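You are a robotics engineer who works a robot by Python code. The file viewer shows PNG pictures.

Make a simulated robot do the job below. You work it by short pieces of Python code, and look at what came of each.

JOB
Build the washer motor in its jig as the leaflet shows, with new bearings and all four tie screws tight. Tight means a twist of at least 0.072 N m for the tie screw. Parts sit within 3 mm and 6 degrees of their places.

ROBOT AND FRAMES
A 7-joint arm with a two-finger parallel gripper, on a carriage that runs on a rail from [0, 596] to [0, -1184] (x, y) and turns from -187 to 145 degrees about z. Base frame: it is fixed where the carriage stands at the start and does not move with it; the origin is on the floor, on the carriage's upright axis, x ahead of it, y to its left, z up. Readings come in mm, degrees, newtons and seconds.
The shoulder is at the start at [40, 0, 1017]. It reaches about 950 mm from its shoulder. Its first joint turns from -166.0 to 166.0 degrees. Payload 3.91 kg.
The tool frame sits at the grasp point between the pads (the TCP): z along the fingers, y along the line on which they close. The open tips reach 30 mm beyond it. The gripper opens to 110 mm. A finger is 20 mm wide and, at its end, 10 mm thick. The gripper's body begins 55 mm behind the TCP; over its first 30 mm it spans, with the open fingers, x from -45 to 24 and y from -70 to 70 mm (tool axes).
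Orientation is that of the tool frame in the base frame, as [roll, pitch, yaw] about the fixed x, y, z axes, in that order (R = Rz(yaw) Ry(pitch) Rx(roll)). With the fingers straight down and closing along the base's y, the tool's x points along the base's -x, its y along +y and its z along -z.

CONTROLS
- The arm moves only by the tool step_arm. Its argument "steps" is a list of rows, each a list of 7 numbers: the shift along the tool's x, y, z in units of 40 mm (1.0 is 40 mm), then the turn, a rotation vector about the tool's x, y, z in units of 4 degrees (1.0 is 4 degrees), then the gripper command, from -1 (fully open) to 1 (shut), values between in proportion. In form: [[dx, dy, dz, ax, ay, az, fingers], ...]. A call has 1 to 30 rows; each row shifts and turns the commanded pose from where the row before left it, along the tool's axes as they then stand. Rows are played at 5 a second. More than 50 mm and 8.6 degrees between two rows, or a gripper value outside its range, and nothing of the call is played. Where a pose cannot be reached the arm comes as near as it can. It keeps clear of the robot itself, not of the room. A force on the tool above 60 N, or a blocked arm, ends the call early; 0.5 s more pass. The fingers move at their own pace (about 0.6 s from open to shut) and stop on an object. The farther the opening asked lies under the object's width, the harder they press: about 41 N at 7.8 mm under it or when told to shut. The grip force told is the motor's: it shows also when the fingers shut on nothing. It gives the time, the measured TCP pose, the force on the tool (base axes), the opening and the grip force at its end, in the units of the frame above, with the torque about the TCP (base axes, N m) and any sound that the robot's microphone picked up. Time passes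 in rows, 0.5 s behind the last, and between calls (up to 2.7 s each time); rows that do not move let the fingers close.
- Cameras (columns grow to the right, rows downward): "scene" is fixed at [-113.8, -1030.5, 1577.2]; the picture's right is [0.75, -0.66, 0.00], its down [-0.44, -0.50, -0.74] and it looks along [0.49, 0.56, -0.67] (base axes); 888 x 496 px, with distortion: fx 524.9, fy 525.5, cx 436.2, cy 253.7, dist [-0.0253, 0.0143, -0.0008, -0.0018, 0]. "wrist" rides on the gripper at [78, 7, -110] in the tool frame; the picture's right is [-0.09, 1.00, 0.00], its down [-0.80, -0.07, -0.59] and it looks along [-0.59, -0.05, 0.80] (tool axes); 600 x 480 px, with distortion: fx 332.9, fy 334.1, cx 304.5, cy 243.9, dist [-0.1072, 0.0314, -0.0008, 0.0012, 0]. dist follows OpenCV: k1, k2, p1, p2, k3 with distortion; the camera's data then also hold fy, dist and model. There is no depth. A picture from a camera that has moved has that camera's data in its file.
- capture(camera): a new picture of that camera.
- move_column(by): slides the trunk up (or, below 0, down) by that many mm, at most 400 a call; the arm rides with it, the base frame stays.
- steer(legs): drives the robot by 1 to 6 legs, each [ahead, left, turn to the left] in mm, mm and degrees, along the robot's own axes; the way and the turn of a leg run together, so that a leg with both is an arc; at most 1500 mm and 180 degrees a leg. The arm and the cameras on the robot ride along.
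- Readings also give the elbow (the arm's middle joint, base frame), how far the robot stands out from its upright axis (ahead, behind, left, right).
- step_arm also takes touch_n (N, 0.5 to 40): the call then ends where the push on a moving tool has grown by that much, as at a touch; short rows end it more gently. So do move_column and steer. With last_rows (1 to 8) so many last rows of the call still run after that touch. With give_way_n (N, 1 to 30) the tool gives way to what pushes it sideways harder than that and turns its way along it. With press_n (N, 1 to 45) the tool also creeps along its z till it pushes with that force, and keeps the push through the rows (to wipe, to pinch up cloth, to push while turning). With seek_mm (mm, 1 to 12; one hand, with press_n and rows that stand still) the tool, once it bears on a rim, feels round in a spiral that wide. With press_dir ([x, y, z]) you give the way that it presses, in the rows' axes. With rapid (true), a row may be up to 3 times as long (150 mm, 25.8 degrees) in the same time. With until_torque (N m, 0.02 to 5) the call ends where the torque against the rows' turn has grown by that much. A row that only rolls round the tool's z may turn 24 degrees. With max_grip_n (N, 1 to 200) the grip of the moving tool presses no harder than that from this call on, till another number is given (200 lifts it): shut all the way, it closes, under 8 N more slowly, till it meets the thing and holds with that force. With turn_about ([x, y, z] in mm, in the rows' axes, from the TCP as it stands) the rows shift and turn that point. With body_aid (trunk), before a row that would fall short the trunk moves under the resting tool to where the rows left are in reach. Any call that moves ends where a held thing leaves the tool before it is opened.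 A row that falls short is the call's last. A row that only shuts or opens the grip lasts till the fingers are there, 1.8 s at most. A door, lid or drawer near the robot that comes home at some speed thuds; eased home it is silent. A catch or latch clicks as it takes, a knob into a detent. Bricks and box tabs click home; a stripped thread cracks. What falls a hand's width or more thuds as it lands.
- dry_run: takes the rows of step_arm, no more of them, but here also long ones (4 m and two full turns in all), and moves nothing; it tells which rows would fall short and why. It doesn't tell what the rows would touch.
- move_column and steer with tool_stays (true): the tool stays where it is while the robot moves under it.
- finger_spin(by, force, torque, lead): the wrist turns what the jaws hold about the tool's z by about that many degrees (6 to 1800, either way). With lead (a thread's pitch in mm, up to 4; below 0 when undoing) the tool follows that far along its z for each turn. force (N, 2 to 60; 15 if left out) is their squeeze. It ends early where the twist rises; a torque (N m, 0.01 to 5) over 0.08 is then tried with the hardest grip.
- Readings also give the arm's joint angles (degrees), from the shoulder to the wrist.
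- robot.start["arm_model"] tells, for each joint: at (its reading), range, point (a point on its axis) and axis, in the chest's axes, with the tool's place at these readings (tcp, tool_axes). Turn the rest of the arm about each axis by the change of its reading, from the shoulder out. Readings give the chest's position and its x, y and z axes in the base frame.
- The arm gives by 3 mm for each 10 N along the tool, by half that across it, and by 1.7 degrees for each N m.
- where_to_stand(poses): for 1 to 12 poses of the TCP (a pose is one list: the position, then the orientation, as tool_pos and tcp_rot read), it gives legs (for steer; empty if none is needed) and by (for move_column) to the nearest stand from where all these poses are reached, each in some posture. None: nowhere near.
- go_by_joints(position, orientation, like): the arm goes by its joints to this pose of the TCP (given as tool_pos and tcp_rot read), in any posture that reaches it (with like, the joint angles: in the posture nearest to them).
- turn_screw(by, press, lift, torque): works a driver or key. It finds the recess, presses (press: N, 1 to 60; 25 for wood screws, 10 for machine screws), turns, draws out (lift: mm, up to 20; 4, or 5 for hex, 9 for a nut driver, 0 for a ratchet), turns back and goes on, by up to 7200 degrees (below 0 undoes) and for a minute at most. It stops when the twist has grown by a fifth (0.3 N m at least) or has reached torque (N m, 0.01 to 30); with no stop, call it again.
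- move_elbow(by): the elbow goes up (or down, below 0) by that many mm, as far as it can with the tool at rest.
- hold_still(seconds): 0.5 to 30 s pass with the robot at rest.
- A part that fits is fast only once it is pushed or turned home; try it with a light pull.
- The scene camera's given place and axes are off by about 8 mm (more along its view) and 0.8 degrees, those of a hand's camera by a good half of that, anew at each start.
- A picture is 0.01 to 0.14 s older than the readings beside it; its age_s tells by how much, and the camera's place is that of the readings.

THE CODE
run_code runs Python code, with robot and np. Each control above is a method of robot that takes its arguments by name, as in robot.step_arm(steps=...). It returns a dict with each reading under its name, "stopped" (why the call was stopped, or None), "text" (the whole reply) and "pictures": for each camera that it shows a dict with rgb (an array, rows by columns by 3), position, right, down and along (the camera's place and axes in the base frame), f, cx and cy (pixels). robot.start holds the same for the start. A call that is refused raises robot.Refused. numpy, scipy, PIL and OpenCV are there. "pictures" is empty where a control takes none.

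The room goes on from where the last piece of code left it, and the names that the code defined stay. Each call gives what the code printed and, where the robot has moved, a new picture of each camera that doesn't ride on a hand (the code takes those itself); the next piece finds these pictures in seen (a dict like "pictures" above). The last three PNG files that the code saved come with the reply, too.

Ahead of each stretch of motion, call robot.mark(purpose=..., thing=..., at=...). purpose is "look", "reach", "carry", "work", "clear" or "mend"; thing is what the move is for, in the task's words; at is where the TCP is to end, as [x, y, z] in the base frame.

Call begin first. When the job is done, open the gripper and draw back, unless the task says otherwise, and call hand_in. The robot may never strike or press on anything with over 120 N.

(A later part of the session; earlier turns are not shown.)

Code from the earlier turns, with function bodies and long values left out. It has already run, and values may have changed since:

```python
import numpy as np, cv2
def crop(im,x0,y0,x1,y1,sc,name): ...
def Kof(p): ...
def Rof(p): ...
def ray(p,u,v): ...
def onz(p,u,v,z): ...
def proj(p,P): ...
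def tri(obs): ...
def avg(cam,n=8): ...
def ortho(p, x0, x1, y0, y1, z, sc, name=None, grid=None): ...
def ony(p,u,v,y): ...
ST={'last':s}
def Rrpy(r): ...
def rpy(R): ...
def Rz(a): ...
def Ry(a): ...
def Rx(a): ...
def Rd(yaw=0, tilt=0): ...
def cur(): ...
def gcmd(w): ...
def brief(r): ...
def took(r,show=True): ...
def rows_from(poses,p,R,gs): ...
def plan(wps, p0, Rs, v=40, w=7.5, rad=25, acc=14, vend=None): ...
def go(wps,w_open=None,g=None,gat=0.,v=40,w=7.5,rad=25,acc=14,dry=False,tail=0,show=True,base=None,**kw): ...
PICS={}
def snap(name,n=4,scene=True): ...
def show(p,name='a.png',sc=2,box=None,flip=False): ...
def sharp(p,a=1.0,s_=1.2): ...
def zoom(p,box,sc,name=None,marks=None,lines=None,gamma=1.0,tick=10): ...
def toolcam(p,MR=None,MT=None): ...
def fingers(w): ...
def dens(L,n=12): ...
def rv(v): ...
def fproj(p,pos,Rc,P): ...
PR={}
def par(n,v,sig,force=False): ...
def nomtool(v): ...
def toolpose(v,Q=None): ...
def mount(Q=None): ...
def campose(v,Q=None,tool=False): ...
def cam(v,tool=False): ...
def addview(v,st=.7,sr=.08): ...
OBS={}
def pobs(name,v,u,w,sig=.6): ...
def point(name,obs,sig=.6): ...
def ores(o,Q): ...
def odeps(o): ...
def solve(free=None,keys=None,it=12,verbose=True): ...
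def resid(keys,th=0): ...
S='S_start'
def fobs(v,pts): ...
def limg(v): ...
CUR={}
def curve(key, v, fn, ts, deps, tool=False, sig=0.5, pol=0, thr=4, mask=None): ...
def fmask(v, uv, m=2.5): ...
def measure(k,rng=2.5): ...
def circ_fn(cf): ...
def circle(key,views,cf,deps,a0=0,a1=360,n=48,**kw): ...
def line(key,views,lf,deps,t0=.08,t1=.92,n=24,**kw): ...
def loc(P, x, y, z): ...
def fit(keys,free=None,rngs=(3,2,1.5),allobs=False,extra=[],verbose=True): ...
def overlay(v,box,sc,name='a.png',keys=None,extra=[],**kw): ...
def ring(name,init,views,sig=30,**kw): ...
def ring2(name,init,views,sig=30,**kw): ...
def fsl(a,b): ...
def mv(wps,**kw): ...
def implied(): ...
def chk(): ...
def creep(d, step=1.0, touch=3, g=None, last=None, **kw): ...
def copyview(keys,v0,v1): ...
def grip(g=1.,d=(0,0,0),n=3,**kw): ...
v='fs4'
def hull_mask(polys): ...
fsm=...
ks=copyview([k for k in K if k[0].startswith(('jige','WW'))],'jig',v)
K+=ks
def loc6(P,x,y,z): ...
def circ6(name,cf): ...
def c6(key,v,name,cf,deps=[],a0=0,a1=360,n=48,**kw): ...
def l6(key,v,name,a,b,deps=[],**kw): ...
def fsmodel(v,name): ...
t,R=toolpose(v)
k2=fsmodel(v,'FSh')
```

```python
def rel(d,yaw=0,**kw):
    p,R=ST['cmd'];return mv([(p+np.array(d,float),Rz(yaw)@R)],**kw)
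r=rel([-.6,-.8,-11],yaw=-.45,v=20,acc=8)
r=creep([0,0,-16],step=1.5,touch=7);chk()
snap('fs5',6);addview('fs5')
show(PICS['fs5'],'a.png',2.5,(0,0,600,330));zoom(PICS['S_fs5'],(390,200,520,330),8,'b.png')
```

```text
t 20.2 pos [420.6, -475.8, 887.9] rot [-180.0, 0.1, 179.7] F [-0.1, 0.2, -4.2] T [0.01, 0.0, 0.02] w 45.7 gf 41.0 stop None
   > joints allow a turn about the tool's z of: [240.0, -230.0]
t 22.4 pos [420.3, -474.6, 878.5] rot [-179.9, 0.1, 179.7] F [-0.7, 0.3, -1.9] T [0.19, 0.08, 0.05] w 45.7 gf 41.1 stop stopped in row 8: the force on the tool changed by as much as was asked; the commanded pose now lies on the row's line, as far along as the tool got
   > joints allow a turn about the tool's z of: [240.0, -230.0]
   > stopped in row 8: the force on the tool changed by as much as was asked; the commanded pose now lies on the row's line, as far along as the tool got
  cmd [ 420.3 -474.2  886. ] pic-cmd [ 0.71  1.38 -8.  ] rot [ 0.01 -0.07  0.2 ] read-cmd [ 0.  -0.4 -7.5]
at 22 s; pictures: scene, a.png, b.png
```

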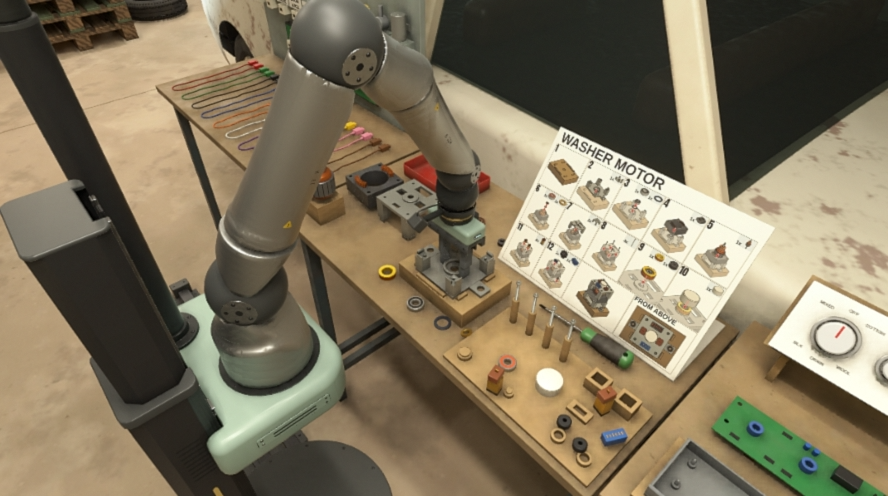

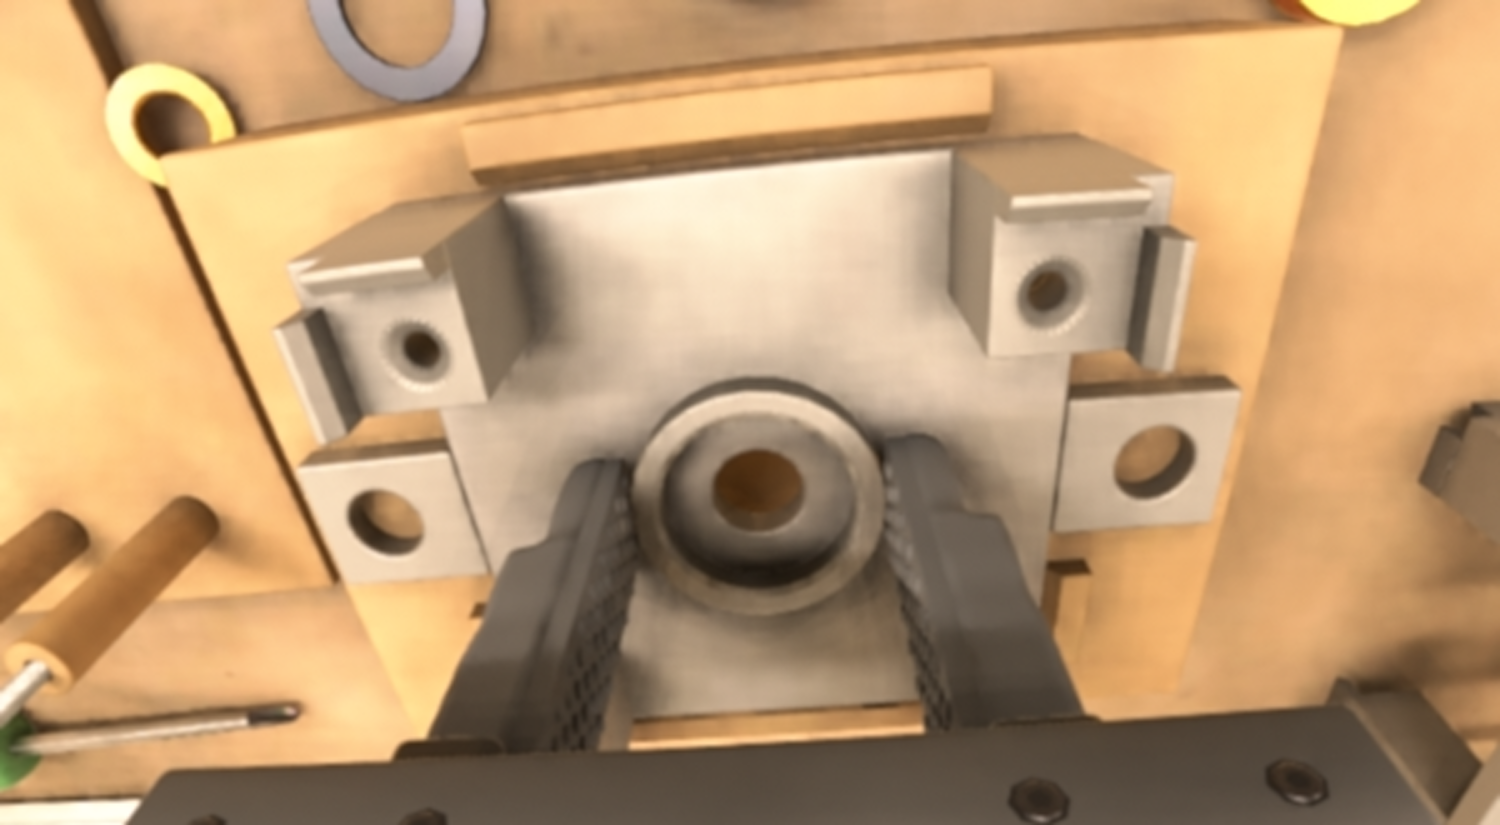

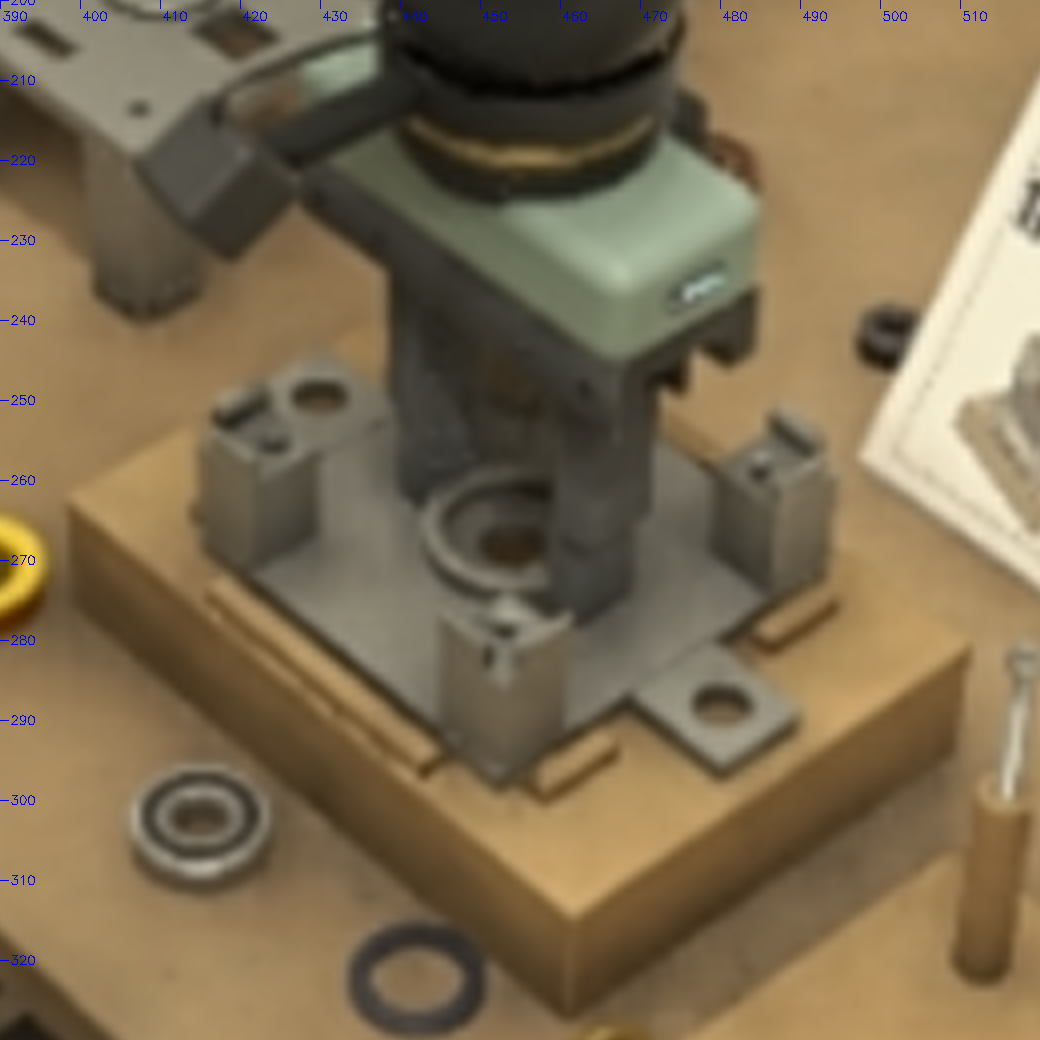

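```python
v='fs5'
ks=copyview([k for k in K if k[0].startswith(('jige','WW'))],'fs4',v)
fit(ks,free=['v_'+v],rngs=(4,3,2));K+=ks
t,R=toolpose(v)
par('FSh2',[*(t+[0,0,-31]),0,0,0],10)
k2=fsmodel(v,'FSh2');fit(k2,free=['FSh2'],rngs=(4,3,2))
fit(K,allobs=True,rngs=(2,),verbose=['mount','JIG','JH','FSh','FSh2','v_fs5','WW','FS'])
print(toolpose(v)[0],rpy(toolpose(v)[1]))
# fence positions from the empty jig
c=cam('jig');J=PR['JIG']
for nm,uv,z in [('near fence inner foot',(232.5,92.5),0),('',(358.5,81),0),('far fence foot',(261,235.2),0),('',(357,228.6),0),('+y near inner foot',(383,128),0),('+y far',(378,221),0),('-y near',(218.5,141.5),0),('-y far',(239.5,231),0),('near top',(230,78.3),5),('',(358.5,66.5),5)]:
    print(nm,onz(c,*uv,J[2]+z)-J[:3])
# ear thickness in fs3
c=cam('fs3');F=PR['FS']
def onx(p,u,v,x):
    o,d=ray(p,u,v); return o+d*(x-o[0])/d[0]
a=onz(c,496.3,156,F[2]);print(a-F[:3],onx(c,491,150.3,a[0])-F[:3])
zoom(PICS['jig'],(180,50,420,260),6,'a.png',gamma=2)
zoom(PICS['fs5'],(380,130,520,290),8,'b.png')
```

```text
v_fs5 [-0.72 -0.97  0.2  -0.01 -0.   -0.06] +- [0.08 0.15 0.11 0.08 0.07 0.04]
FSh2 [ 420.28 -473.66  847.45    0.03   -0.18   -0.13] +- [0.06 0.05 0.1  0.1  0.08 0.06]
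FS [ 348.18 -230.78  806.79   -0.01] +- [0.73 0.4  1.27 0.09]
FSh [ 421.33 -472.31  866.73    0.13   -0.08    0.46] +- [0.76 0.39 1.17 0.14 0.13 0.11]
FSh2 [ 420.55 -473.45  847.34    0.04   -0.25   -0.06] +- [0.76 0.38 1.17 0.14 0.13 0.11]
JH [ 420.76 -472.94  838.28   12.15] +- [0.83 0.43 1.28 0.12]
JIG [ 420.65 -473.08  838.1    -0.     67.83   94.89] +- [0.82 0.39 1.22 0.09 0.18 0.21]
WW [ 335.64 -534.63  799.44   16.59   11.24] +- [0.8  0.48 1.34 0.09 0.08]
mount [-2.74  1.56  3.78  0.38 -0.57 -0.09] +- [0.66 0.26 1.15 0.06 0.08 0.08]
v_fs5 [-0.5  -0.74  0.19 -0.01 -0.01 -0.03] +- [0.34 0.36 0.34 0.08 0.07 0.06]
[ 420.5  -473.56  878.19] [180.     0.08 179.72]
near fence inner foot [-56.21 -40.83   0.  ]
 [-56.32  40.61   0.  ]
far fence foot [ 58.39 -40.19   0.  ]
 [57.97 40.31  0.  ]
+y near inner foot [-24.68  57.55   0.  ]
+y far [51.74 57.4   0.  ]
-y near [-24.58 -57.37   0.  ]
-y far [ 52.67 -57.56   0.  ]
near top [-65.8  -39.57   5.  ]
 [-65.75  39.96   5.  ]
[-13.58  86.62   0.  ] [-13.58  87.19  -6.56]
at 22 s; pictures: a.png, b.png
```

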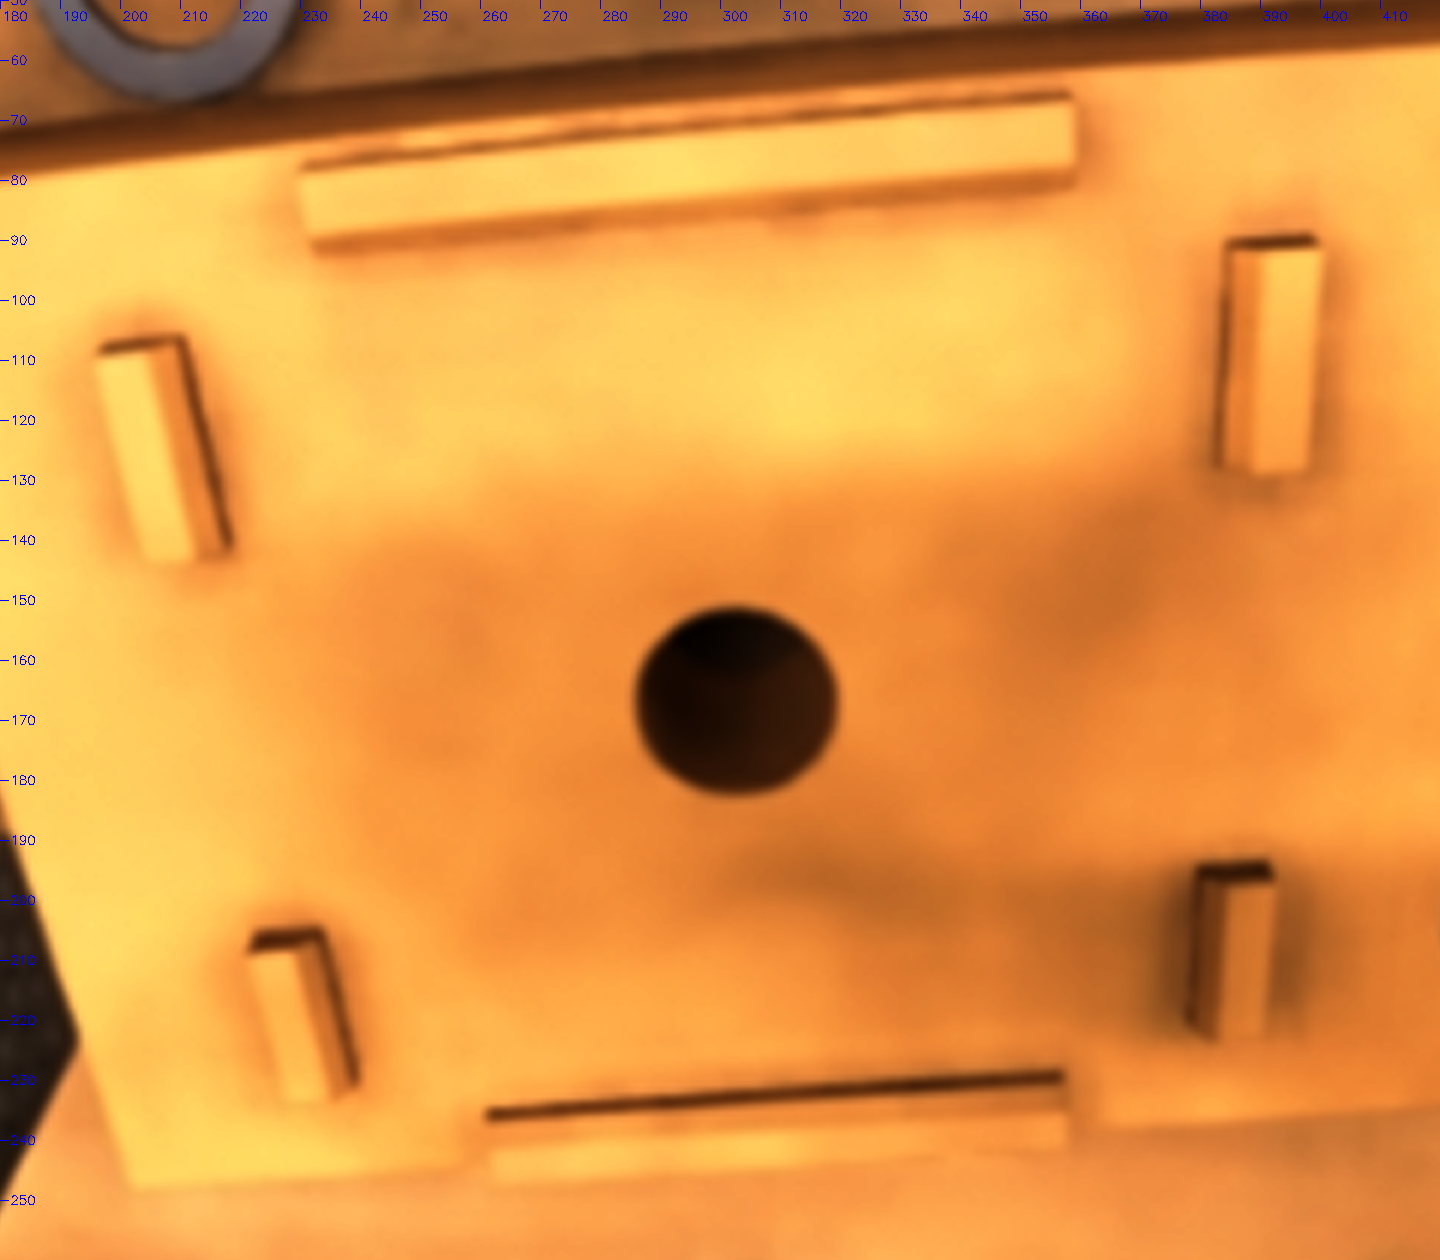

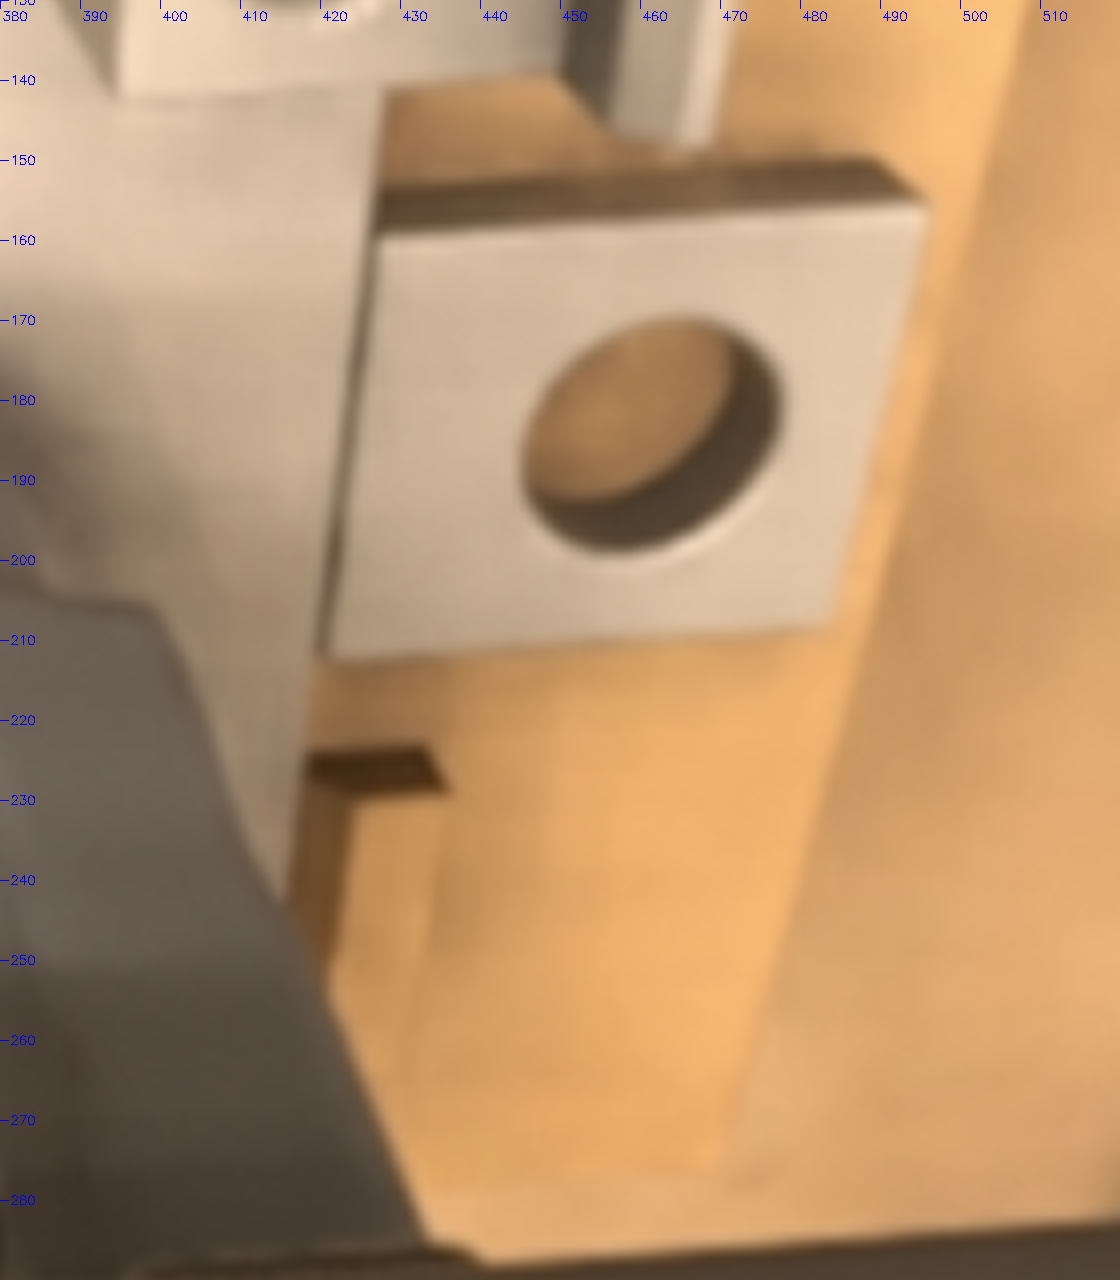

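```python
ST['cmd']=(np.array([420.3,-474.2,877.6]),ST['cmd'][1])
robot.mark(purpose="work",thing="front end shield",at=[420.5,-473.5,878])
def press(n,rows=5,g=None,**kw):
    g=ST['g'] if g is None else g
    return took(robot.step_arm(steps=[[0,0,0,0,0,0,g]]*rows,press_n=n,**kw))
r=press(12,5);chk()
```

```text
t 23.6 pos [420.4, -474.6, 878.4] rot [-180.0, 0.2, 179.7] F [-0.4, 0.6, 5.4] T [-0.32, -0.03, -0.07] w 45.7 gf 41.3 stop None
   > mean force: [-1.44, -0.03, 5.57]
   > joints allow a turn about the tool's z of: [240.0, -230.0]
  cmd [ 420.3 -474.2  877.6] pic-cmd [0.77 1.35 0.24] rot [ 0.04 -0.11  0.22] read-cmd [ 0.1 -0.4  0.8]
at 24 s; pictures: scene
```

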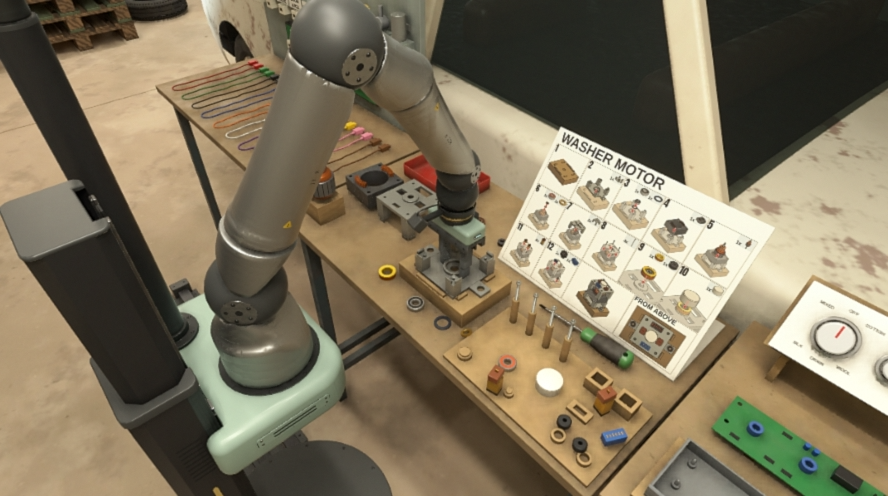

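```python
F=PR['FS']
for a,b in [((355.6,28.0),(406.5,80.0)),((388.8,26.0),(462,77.0)),((217.3,42.0),(170,104)),((400.8,38),(479.7,97)),((178.3,60),(110.5,132.5)),((398.8,72.5),(470,148.5))]:
    X,e=tri([(cam('fs'),*a),(cam('fs3'),*b)]);print(X-F[:3],e)
zoom(PICS['fs3'],(380,40,500,160),10,'a.png')
c=cam('S_jig')
t,R=toolpose('jig')
def boxl(x0,x1,y0,y1,z0,z1):
    L=[]
    for z in(z0,z1): L.append([[x0,y0,z],[x1,y0,z],[x1,y1,z],[x0,y1,z],[x0,y0,z]])
    for x in(x0,x1):
        for y in(y0,y1): L.append([[x,y,z0],[x,y,z1]])
    return [np.array(l,float) for l in L]
zoom(PICS['S_jig'],(385,150,495,275),9,'b.png',lines=[proj(c,t+l@R.T) for l in boxl(-45,24,-70,70,-85,-55)+boxl(-10,10,-65,-55,-55,30)],gamma=.7)
zoom(PICS['S_start'],(95,170,255,330),7,'c.png',gamma=.7)
```

```text
[-55.47  33.81  38.73] [0.01, 0.01]
[-55.12  49.89  37.42] [0.07, 0.07]
[-55.47 -33.54  38.79] [0.03, 0.03]
[-49.53  55.85  37.91] [0.16, 0.16]
[-49.6  -55.24  38.52] [0.12, 0.12]
[-33.6   56.04  37.32] [0.07, 0.07]
at 24 s; pictures: a.png, b.png, c.png
```

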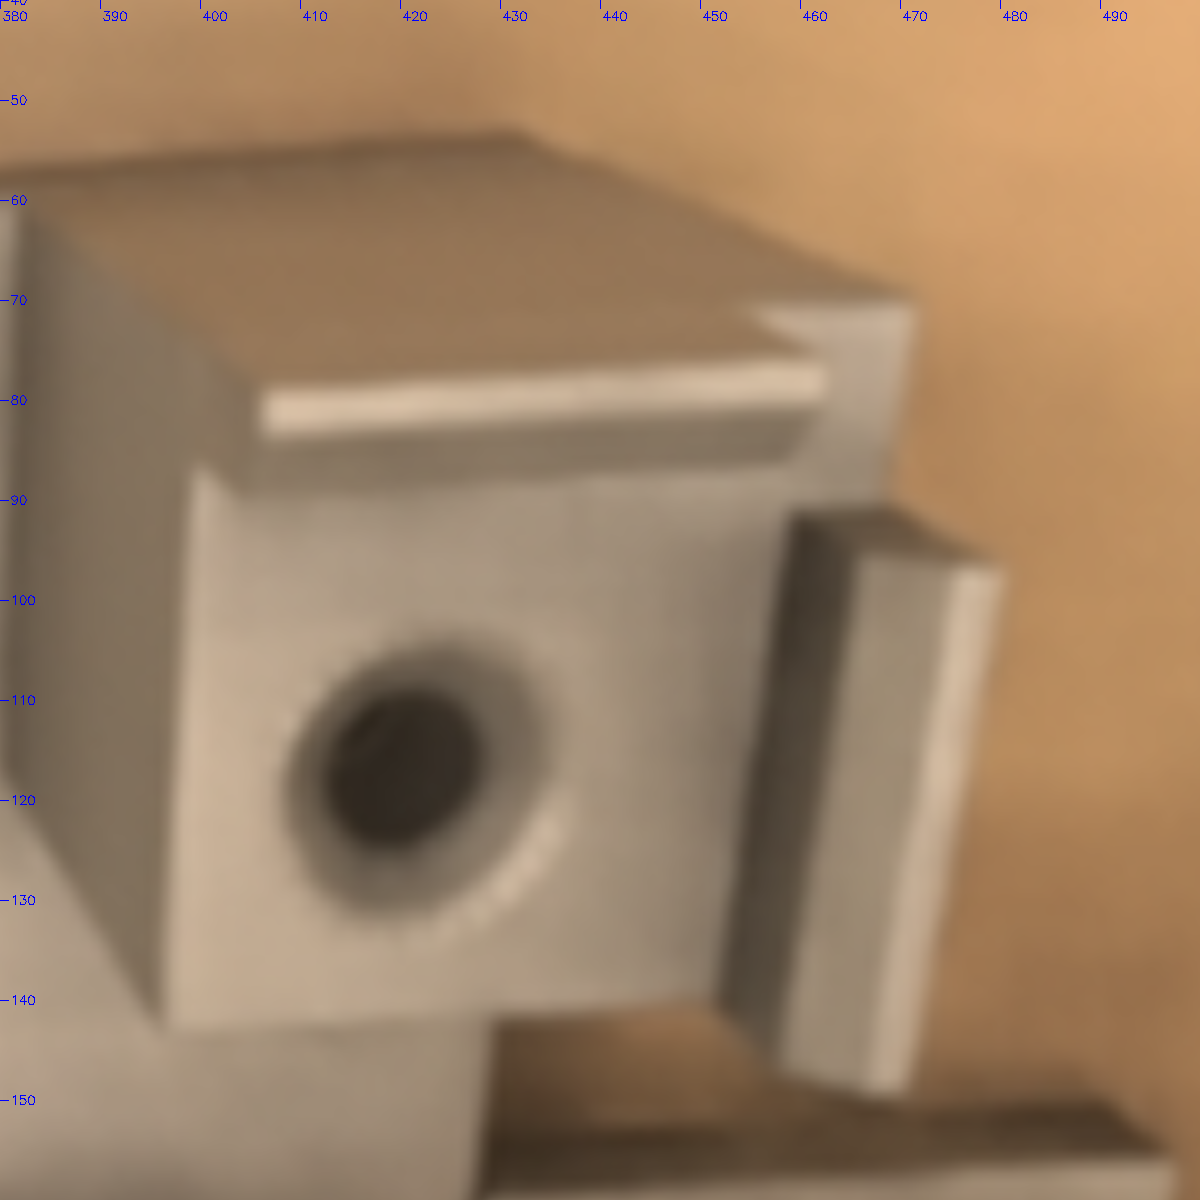

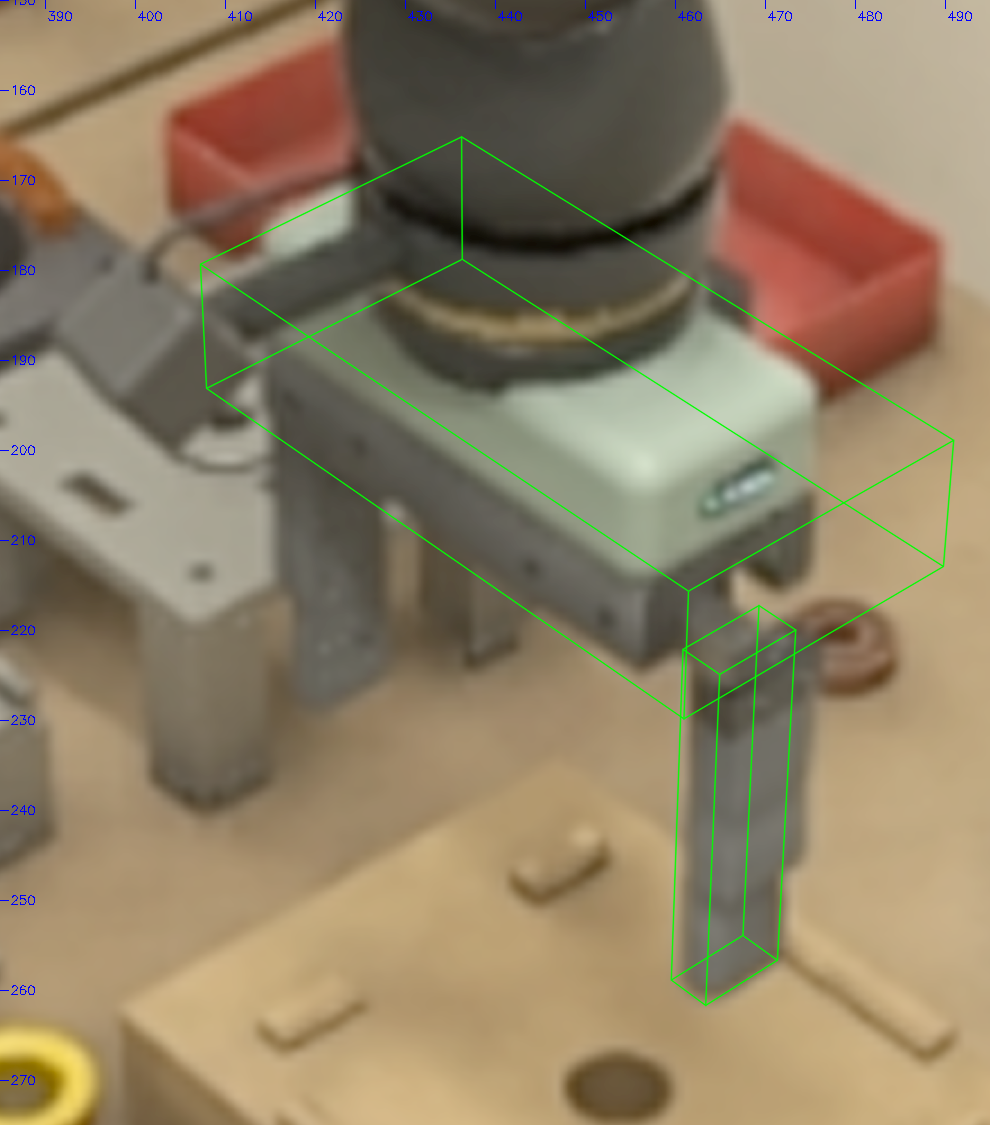

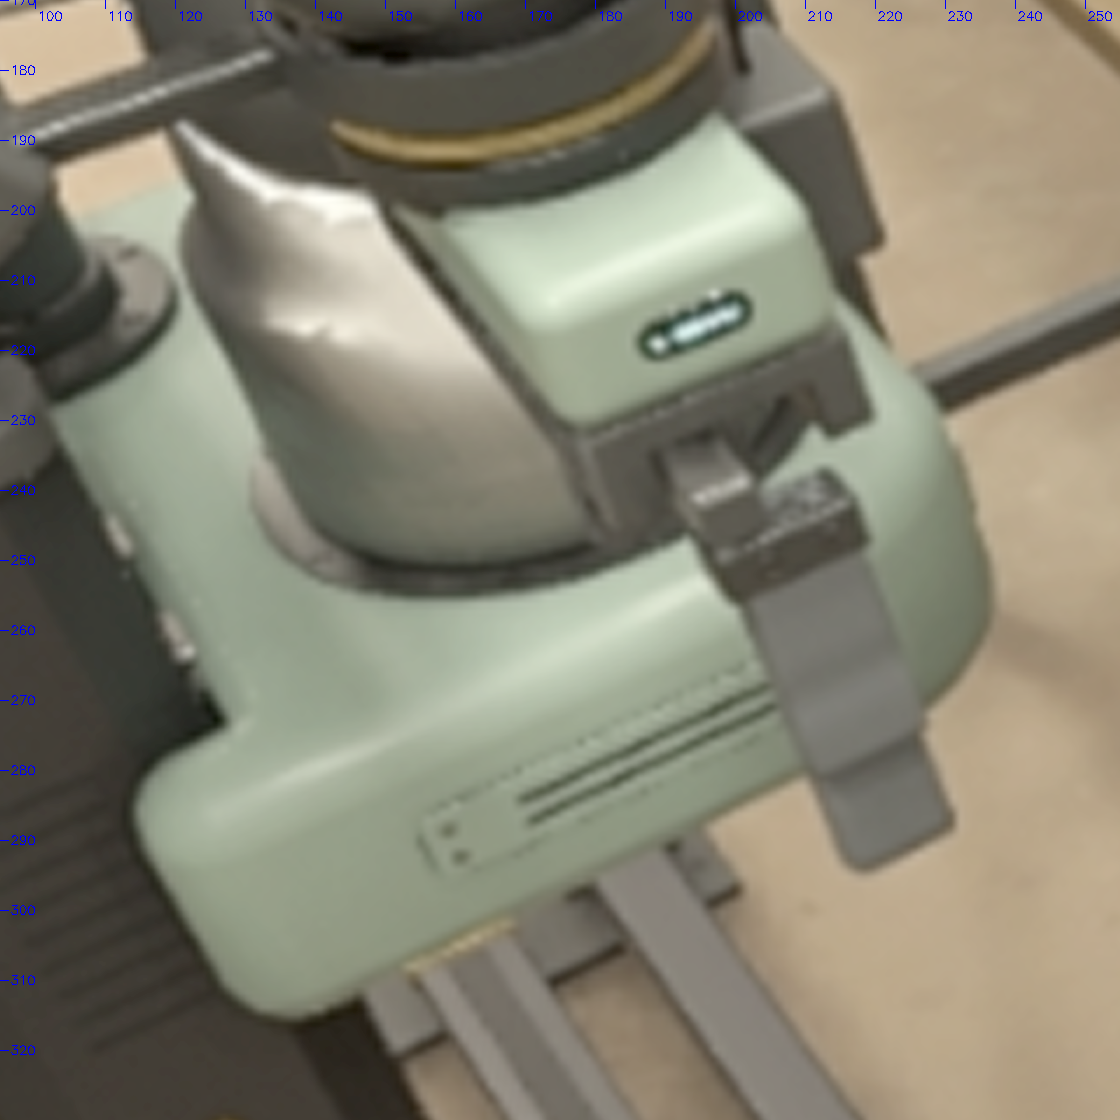

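```python
c=cam('S_start');t,R=toolpose('start')
def toolplane(c,t,R,u,v,ax,val):
    o,d=ray(c,u,v);o=R.T@(o-t);d=R.T@d;return o+d*(val-o[ax])/d[ax]
print('box bottom',toolplane(c,t,R,221.3,204.7,0,-45),'top',toolplane(c,t,R,213.5,182.5,0,-45))
print('rail corner',toolplane(c,t,R,219.5,230,0,-24),toolplane(c,t,R,183,248,0,24))
print('finger tip',toolplane(c,t,R,231.3,287.8,0,-10),toolplane(c,t,R,217,294.5,0,10))
print('finger step',toolplane(c,t,R,227.3,272,0,-10),toolplane(c,t,R,218.7,246.5,0,-10))
# finger outline from the wrist camera, near face x=+9.5
q=cam('jig',True)
for uv in [(426,170),(444,169),(451,173),(467,198),(484,201),(490,208),(520,255)]: print(uv,onx(q,*uv,9.5))
```

```text
box bottom [-45.   -12.81 -61.46] top [-45.   -11.54 -94.84]
rail corner [-24.   -48.84 -53.4 ] [ 24.   -59.01 -58.62]
finger tip [-10.   -63.83  27.17] [ 10.   -67.38  23.12]
finger step [-10.   -73.77  -8.71] [-10.   -77.83 -53.69]
(426, 170) [ 9.5  55.85 29.65]
(444, 169) [ 9.5  63.89 29.52]
(451, 173) [ 9.5  65.52 25.19]
(467, 198) [ 9.5  64.11  3.44]
(484, 201) [ 9.5  69.49  0.5 ]
(490, 208) [ 9.5  69.56 -4.56]
(520, 255) [  9.5   67.08 -31.35]
at 24 s; pictures: none, as the robot has not moved
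```

```python
robot.mark(purpose="clear",thing="front end shield",at=[420.3,-474.2,925])
ST['cmd']=(np.array([420.3,-474.2,875.2]),ST['cmd'][1])
r=grip(gcmd(54),(0,0,3),n=2);chk()
robot.mark(purpose="reach",thing="wave washer",at=[333,-534.6,828])
t,R=implied();ST['cmd']=(np.array([420.5,-473.6,t[2]]),Rd(-.2))
r=mv([([420.5,-473.6,935],Rd()),([333,-534.6,935],Rd()),([333,-534.6,850],Rd())],rad=[30,30],v=36,acc=10,tail=0);chk()
snap('ww',6);addview('ww')
show(PICS['ww'],'a.png',2.5,(0,0,600,330));zoom(PICS['S_ww'],(380,200,520,350),7,'b.png')
```

```text
t 24.3 pos [420.7, -474.8, 878.1] rot [-180.0, 0.2, 179.7] F [1.3, -0.7, 2.1] T [0.04, -0.04, 0.0] w 53.3 gf 0.1 stop None
   > joints allow a turn about the tool's z of: [240.0, -230.0]
  cmd [ 420.3 -474.2  878.2] pic-cmd [ 1.1   1.19 -0.65] rot [ 0.06 -0.12  0.21] read-cmd [ 0.4 -0.6 -0.1]
t 26.8 pos [332.5, -535.7, 850.0] rot [-180.0, 0.1, 179.6] F [0.2, 0.8, -0.6] T [0.01, -0.01, -0.03] w 53.3 gf 0.1 stop None
   > joints allow a turn about the tool's z of: [260.0, -220.0]
  cmd [ 333.  -534.6  850. ] pic-cmd [-0.81  0.31 -0.92] rot [ 0.1  -0.06 -0.28] read-cmd [-0.5 -1.1  0. ]
at 27 s; pictures: scene, a.png, b.png
```

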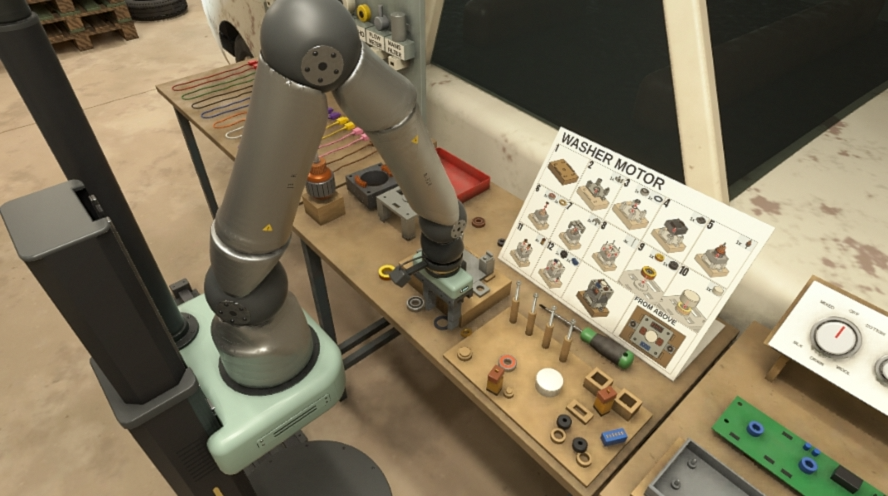

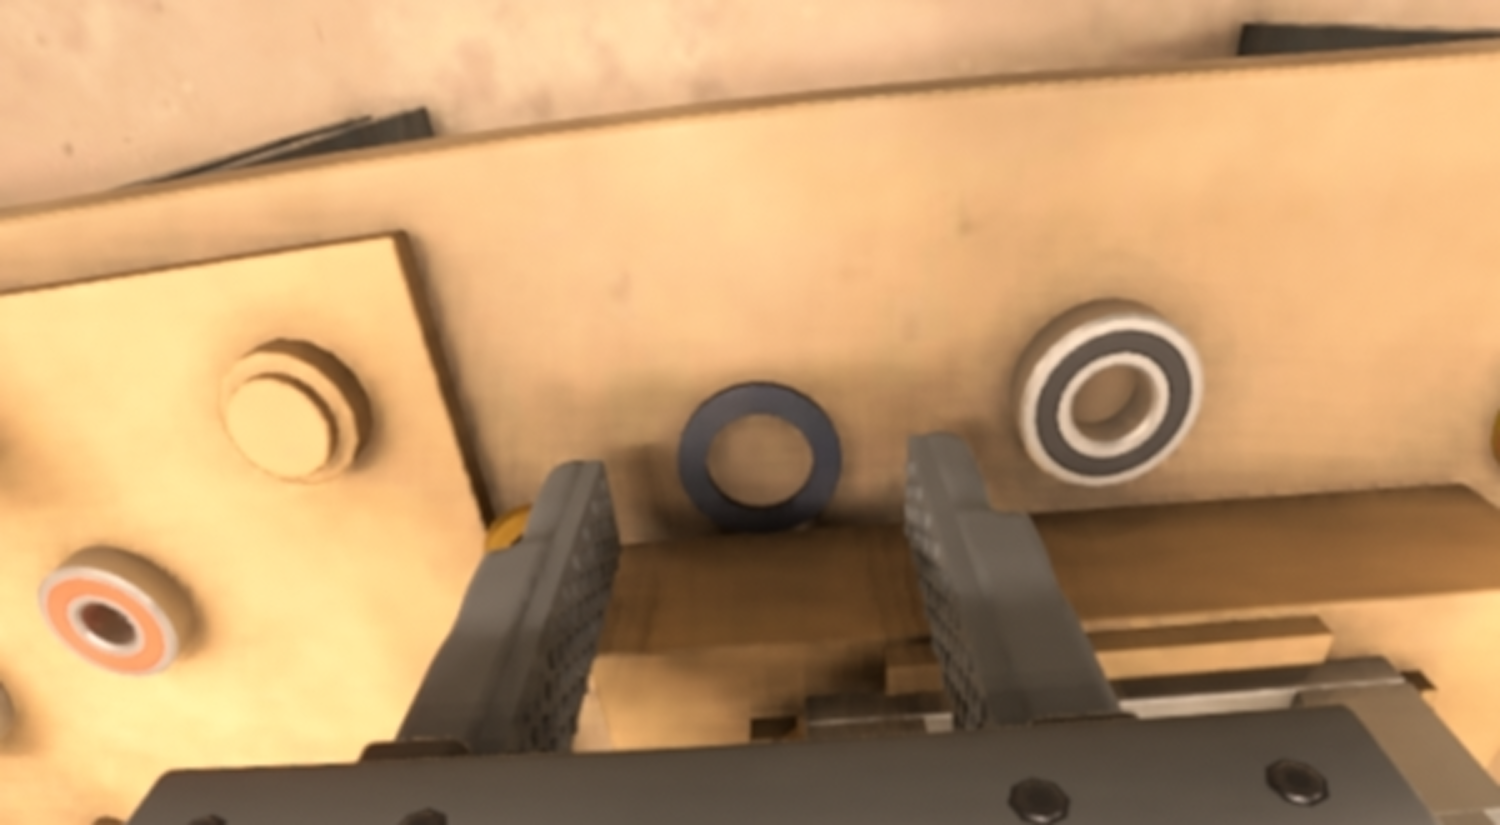

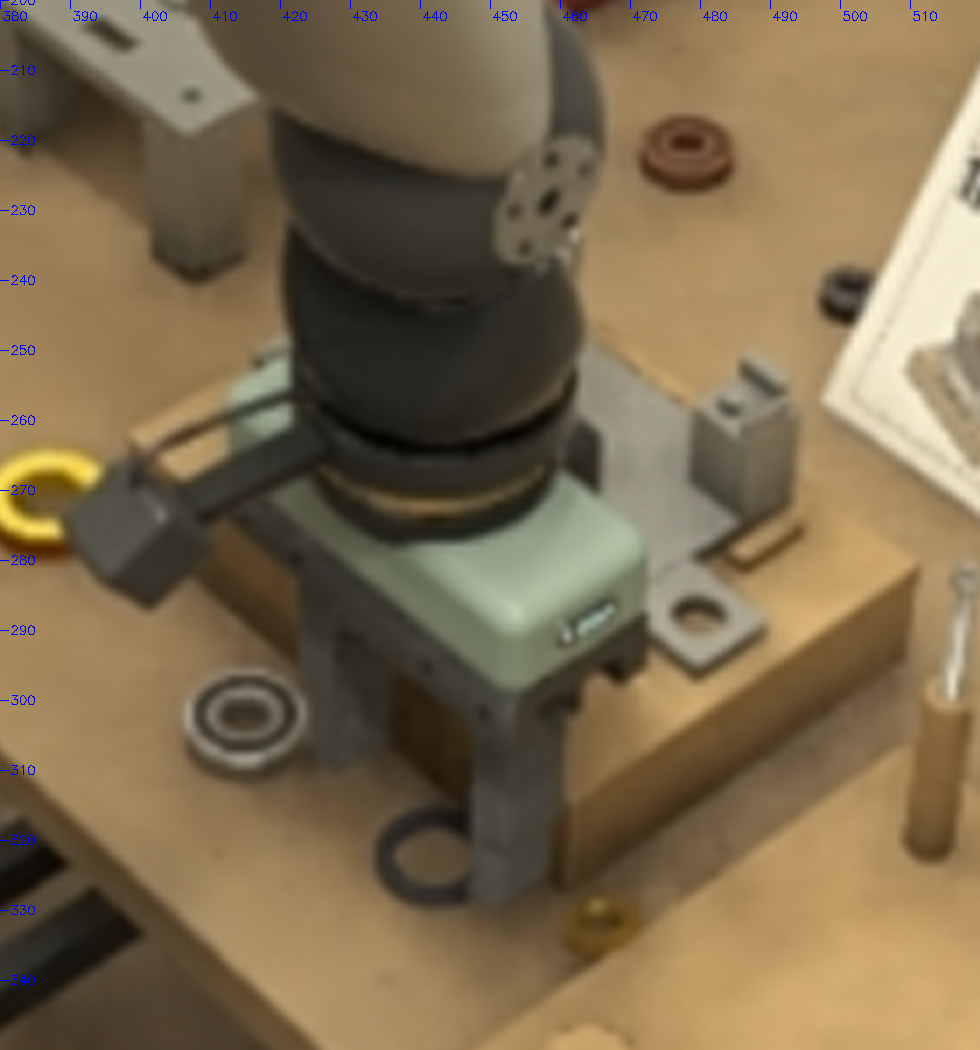

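```python
v='ww'
ks=copyview([k for k in K if k[0].startswith(('WW','jige0'))],'jig',v)
CUR[('jige0',v)]['ts']=np.r_[np.linspace(.03,.15,6),np.linspace(.5,.97,20)]
fit(ks,free=['v_'+v],rngs=(4,3,2));K+=ks
X,e=tri([(cam('jig'),301.3,11.8),(cam('ww'),444.8,160),(cam(S),415,302.2)]);print(X,e)
par('B1',[*X,17.3,15,10.3,7.5],10)
k2=[]
for i in range(4): k2+=circle('B1_%d'%i,['jig','ww'],lambda Q,i=i:Q['B1'][[0,1,2,3+i]],['B1'])
X,e=tri([(cam('jig'),14.5,97),(cam('ww'),42.5,248),(cam(S),507.3,361.6)]);print(X,e)
par('B2',[*X,16,14,8,6],10)
for i in (0,1,2): k2+=circle('B2_%d'%i,['jig','ww'],lambda Q,i=i:Q['B2'][[0,1,2,3+i]],['B2'])
X,e=tri([(cam('jig'),143.7,72.9),(cam('fs5'),66.5,49),(cam(S),465.8,331.3)]);print(X,e)
jm={'jig':hull_mask([[(149,84),(168,73),(300,70),(200,200)]]),'fs4':hull_mask([[(86,52),(110,46),(300,30),(200,200)]]),'fs5':hull_mask([[(64,62),(95,53),(300,30),(200,200)]])}
par('SP',[*X,11,6.3],10)
for vv in jm:
    k2+=circle('SPo',[vv],lambda Q:Q['SP'][:4],['SP'],mask=jm[vv])+circle('SPi',[vv],lambda Q:Q['SP'][[0,1,2,4]],['SP'],mask=jm[vv])
fit(k2,free=['B1','B2','SP'],rngs=(2,1.5,1.5));K+=k2
fit(K,allobs=True,rngs=(1.5,),verbose=['mount','JIG','JH','v_ww','WW','B1','B2','SP'])
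t,R=toolpose(v);print(t,rpy(R),R.T@(PR['WW'][:3]-t))
overlay(v,(0,80,520,300),3,'a.png');overlay('fs5',(20,0,220,100),7,'b.png')
```

```text
v_ww [ 1.1  -0.07 -0.7  -0.04 -0.03  0.05] +- [0.27 0.15 0.4  0.07 0.08 0.07]
[ 324.37 -466.28  809.11] [0.47, 0.38, 0.33]
[ 352.9  -686.39  815.16] [0.67, 0.65, 0.35]
[ 349.78 -584.01  807.19] [0.4, 0.64, 0.62]
B1 [ 325.07 -466.23  808.81   17.12   14.59   10.43    8.  ] +- [0.09 0.07 0.21 0.1  0.09 0.1  0.08]
B2 [ 352.15 -685.28  815.93   15.74   14.71    7.29    6.  ] +- [ 0.18  0.34  0.33  0.15  0.13  0.12 10.  ]
SP [ 350.48 -582.7   809.34   11.5     7.02] +- [0.1  0.5  0.83 0.11 0.11]
B1 [ 324.75 -466.12  809.17   17.07   14.74   10.5     8.11] +- [0.72 0.35 1.23 0.1  0.09 0.09 0.09]
B2 [ 352.2  -686.07  815.14   15.64   15.01    7.25    6.  ] +- [ 0.89  0.92  1.39  0.15  0.15  0.13 10.  ]
JH [ 420.72 -473.    838.26   12.16] +- [0.79 0.39 1.23 0.12]
JIG [ 420.59 -473.08  838.11   -0.03   67.84   94.87] +- [0.77 0.35 1.18 0.09 0.17 0.2 ]
SP [ 350.34 -582.94  808.97   11.49    6.99] +- [0.79 0.77 1.58 0.12 0.11]
WW [ 335.47 -534.76  798.84   16.68   11.26] +- [0.75 0.41 1.24 0.07 0.07]
mount [-2.81  1.56  3.77  0.38 -0.55 -0.08] +- [0.65 0.25 1.11 0.06 0.08 0.08]
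v_ww [ 0.35  0.03 -0.07  0.02 -0.01  0.05] +- [0.38 0.37 0.35 0.07 0.08 0.07]
[ 332.54 -534.26  849.01] [179.88   0.08 179.77] [-2.86 -0.6  50.17]
at 27 s; pictures: a.png, b.png
```

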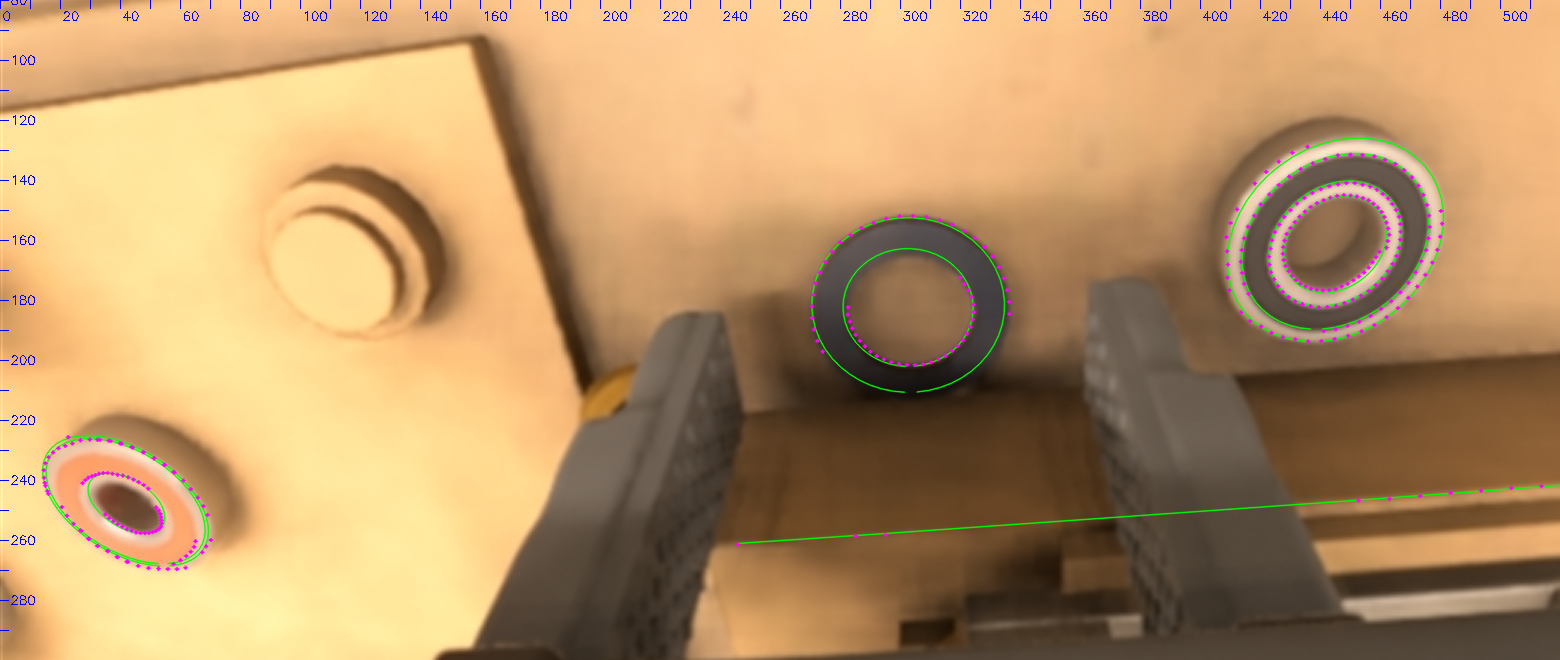

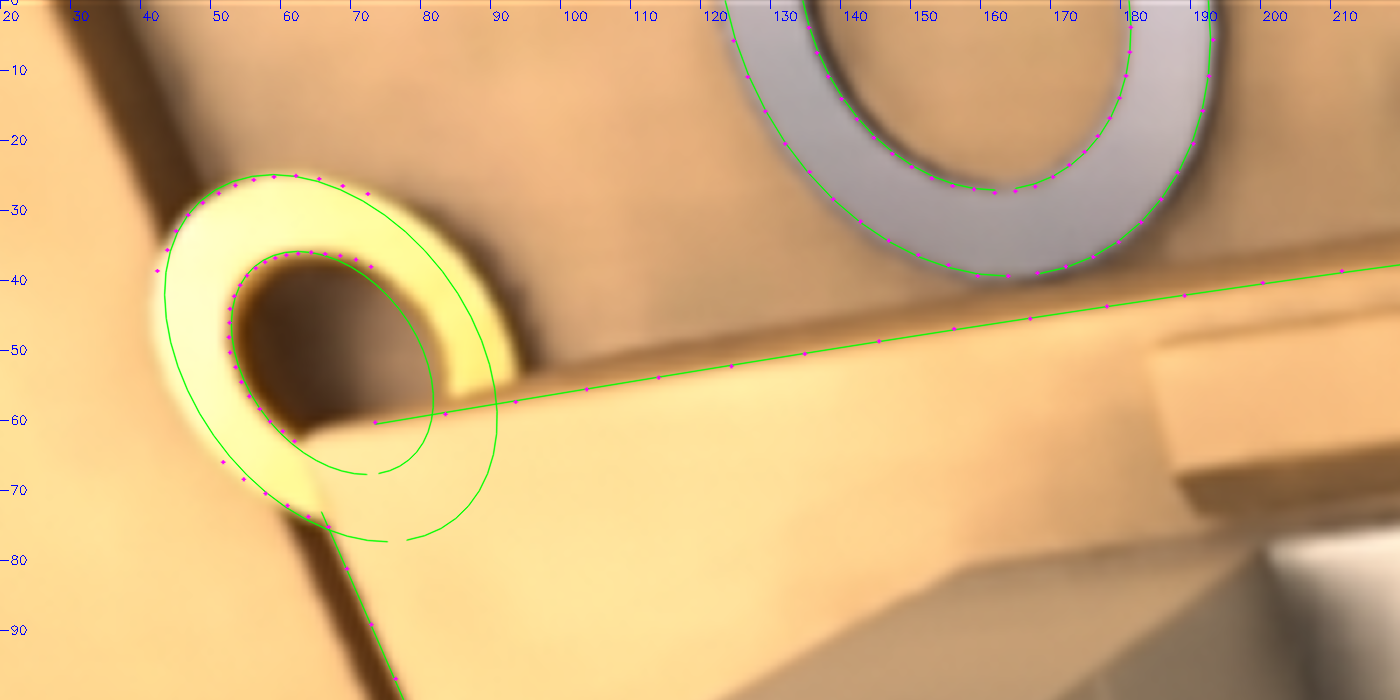

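```python
r=rel([0.3,-.3,-17],v=20,acc=8)
r=creep([0,0,-8],step=.8,touch=3);chk()
snap('ww2',6,scene=False);addview('ww2')
ks=copyview([k for k in K if k[0].startswith(('B1','B2','jige0'))],'ww','ww2')
fit(ks,free=['v_ww2'],rngs=(4,2,1.5));K+=ks
t,R=toolpose('ww2');print(t,rpy(R),R.T@(PR['WW'][:3]-t))
zoom(PICS['ww2'],(200,140,420,280),7,'a.png',gamma=.7)
```

```text
t 27.8 pos [333.0, -535.7, 832.5] rot [-179.9, 0.1, 179.7] F [0.1, -0.2, -0.1] T [-0.02, -0.01, 0.01] w 53.3 gf 0.1 stop None
   > joints allow a turn about the tool's z of: [260.0, -220.0]
t 29.6 pos [333.2, -535.1, 828.7] rot [180.0, 0.1, 179.7] F [0.4, -0.2, -0.4] T [0.05, 0.0, -0.02] w 53.3 gf 0.0 stop stopped in row 6: the force on the tool changed by as much as was asked; the commanded pose now lies on the row's line, as far along as the tool got
   > joints allow a turn about the tool's z of: [260.0, -220.0]
   > stopped in row 6: the force on the tool changed by as much as was asked; the commanded pose now lies on the row's line, as far along as the tool got
  cmd [ 333.3 -534.9  833. ] pic-cmd [-0.92 -1.37 -3.93] rot [ 0.05 -0.06 -0.27] read-cmd [-0.1 -0.2 -4.3]
v_ww2 [-0.26  1.16  0.61  0.07  0.01 -0.1 ] +- [0.09 0.11 0.1  0.05 0.08 0.05]
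[ 332.12 -535.11  829.69] [179.88   0.05 179.63] [-3.32  0.3  30.85]
at 30 s; pictures: scene, a.png
```

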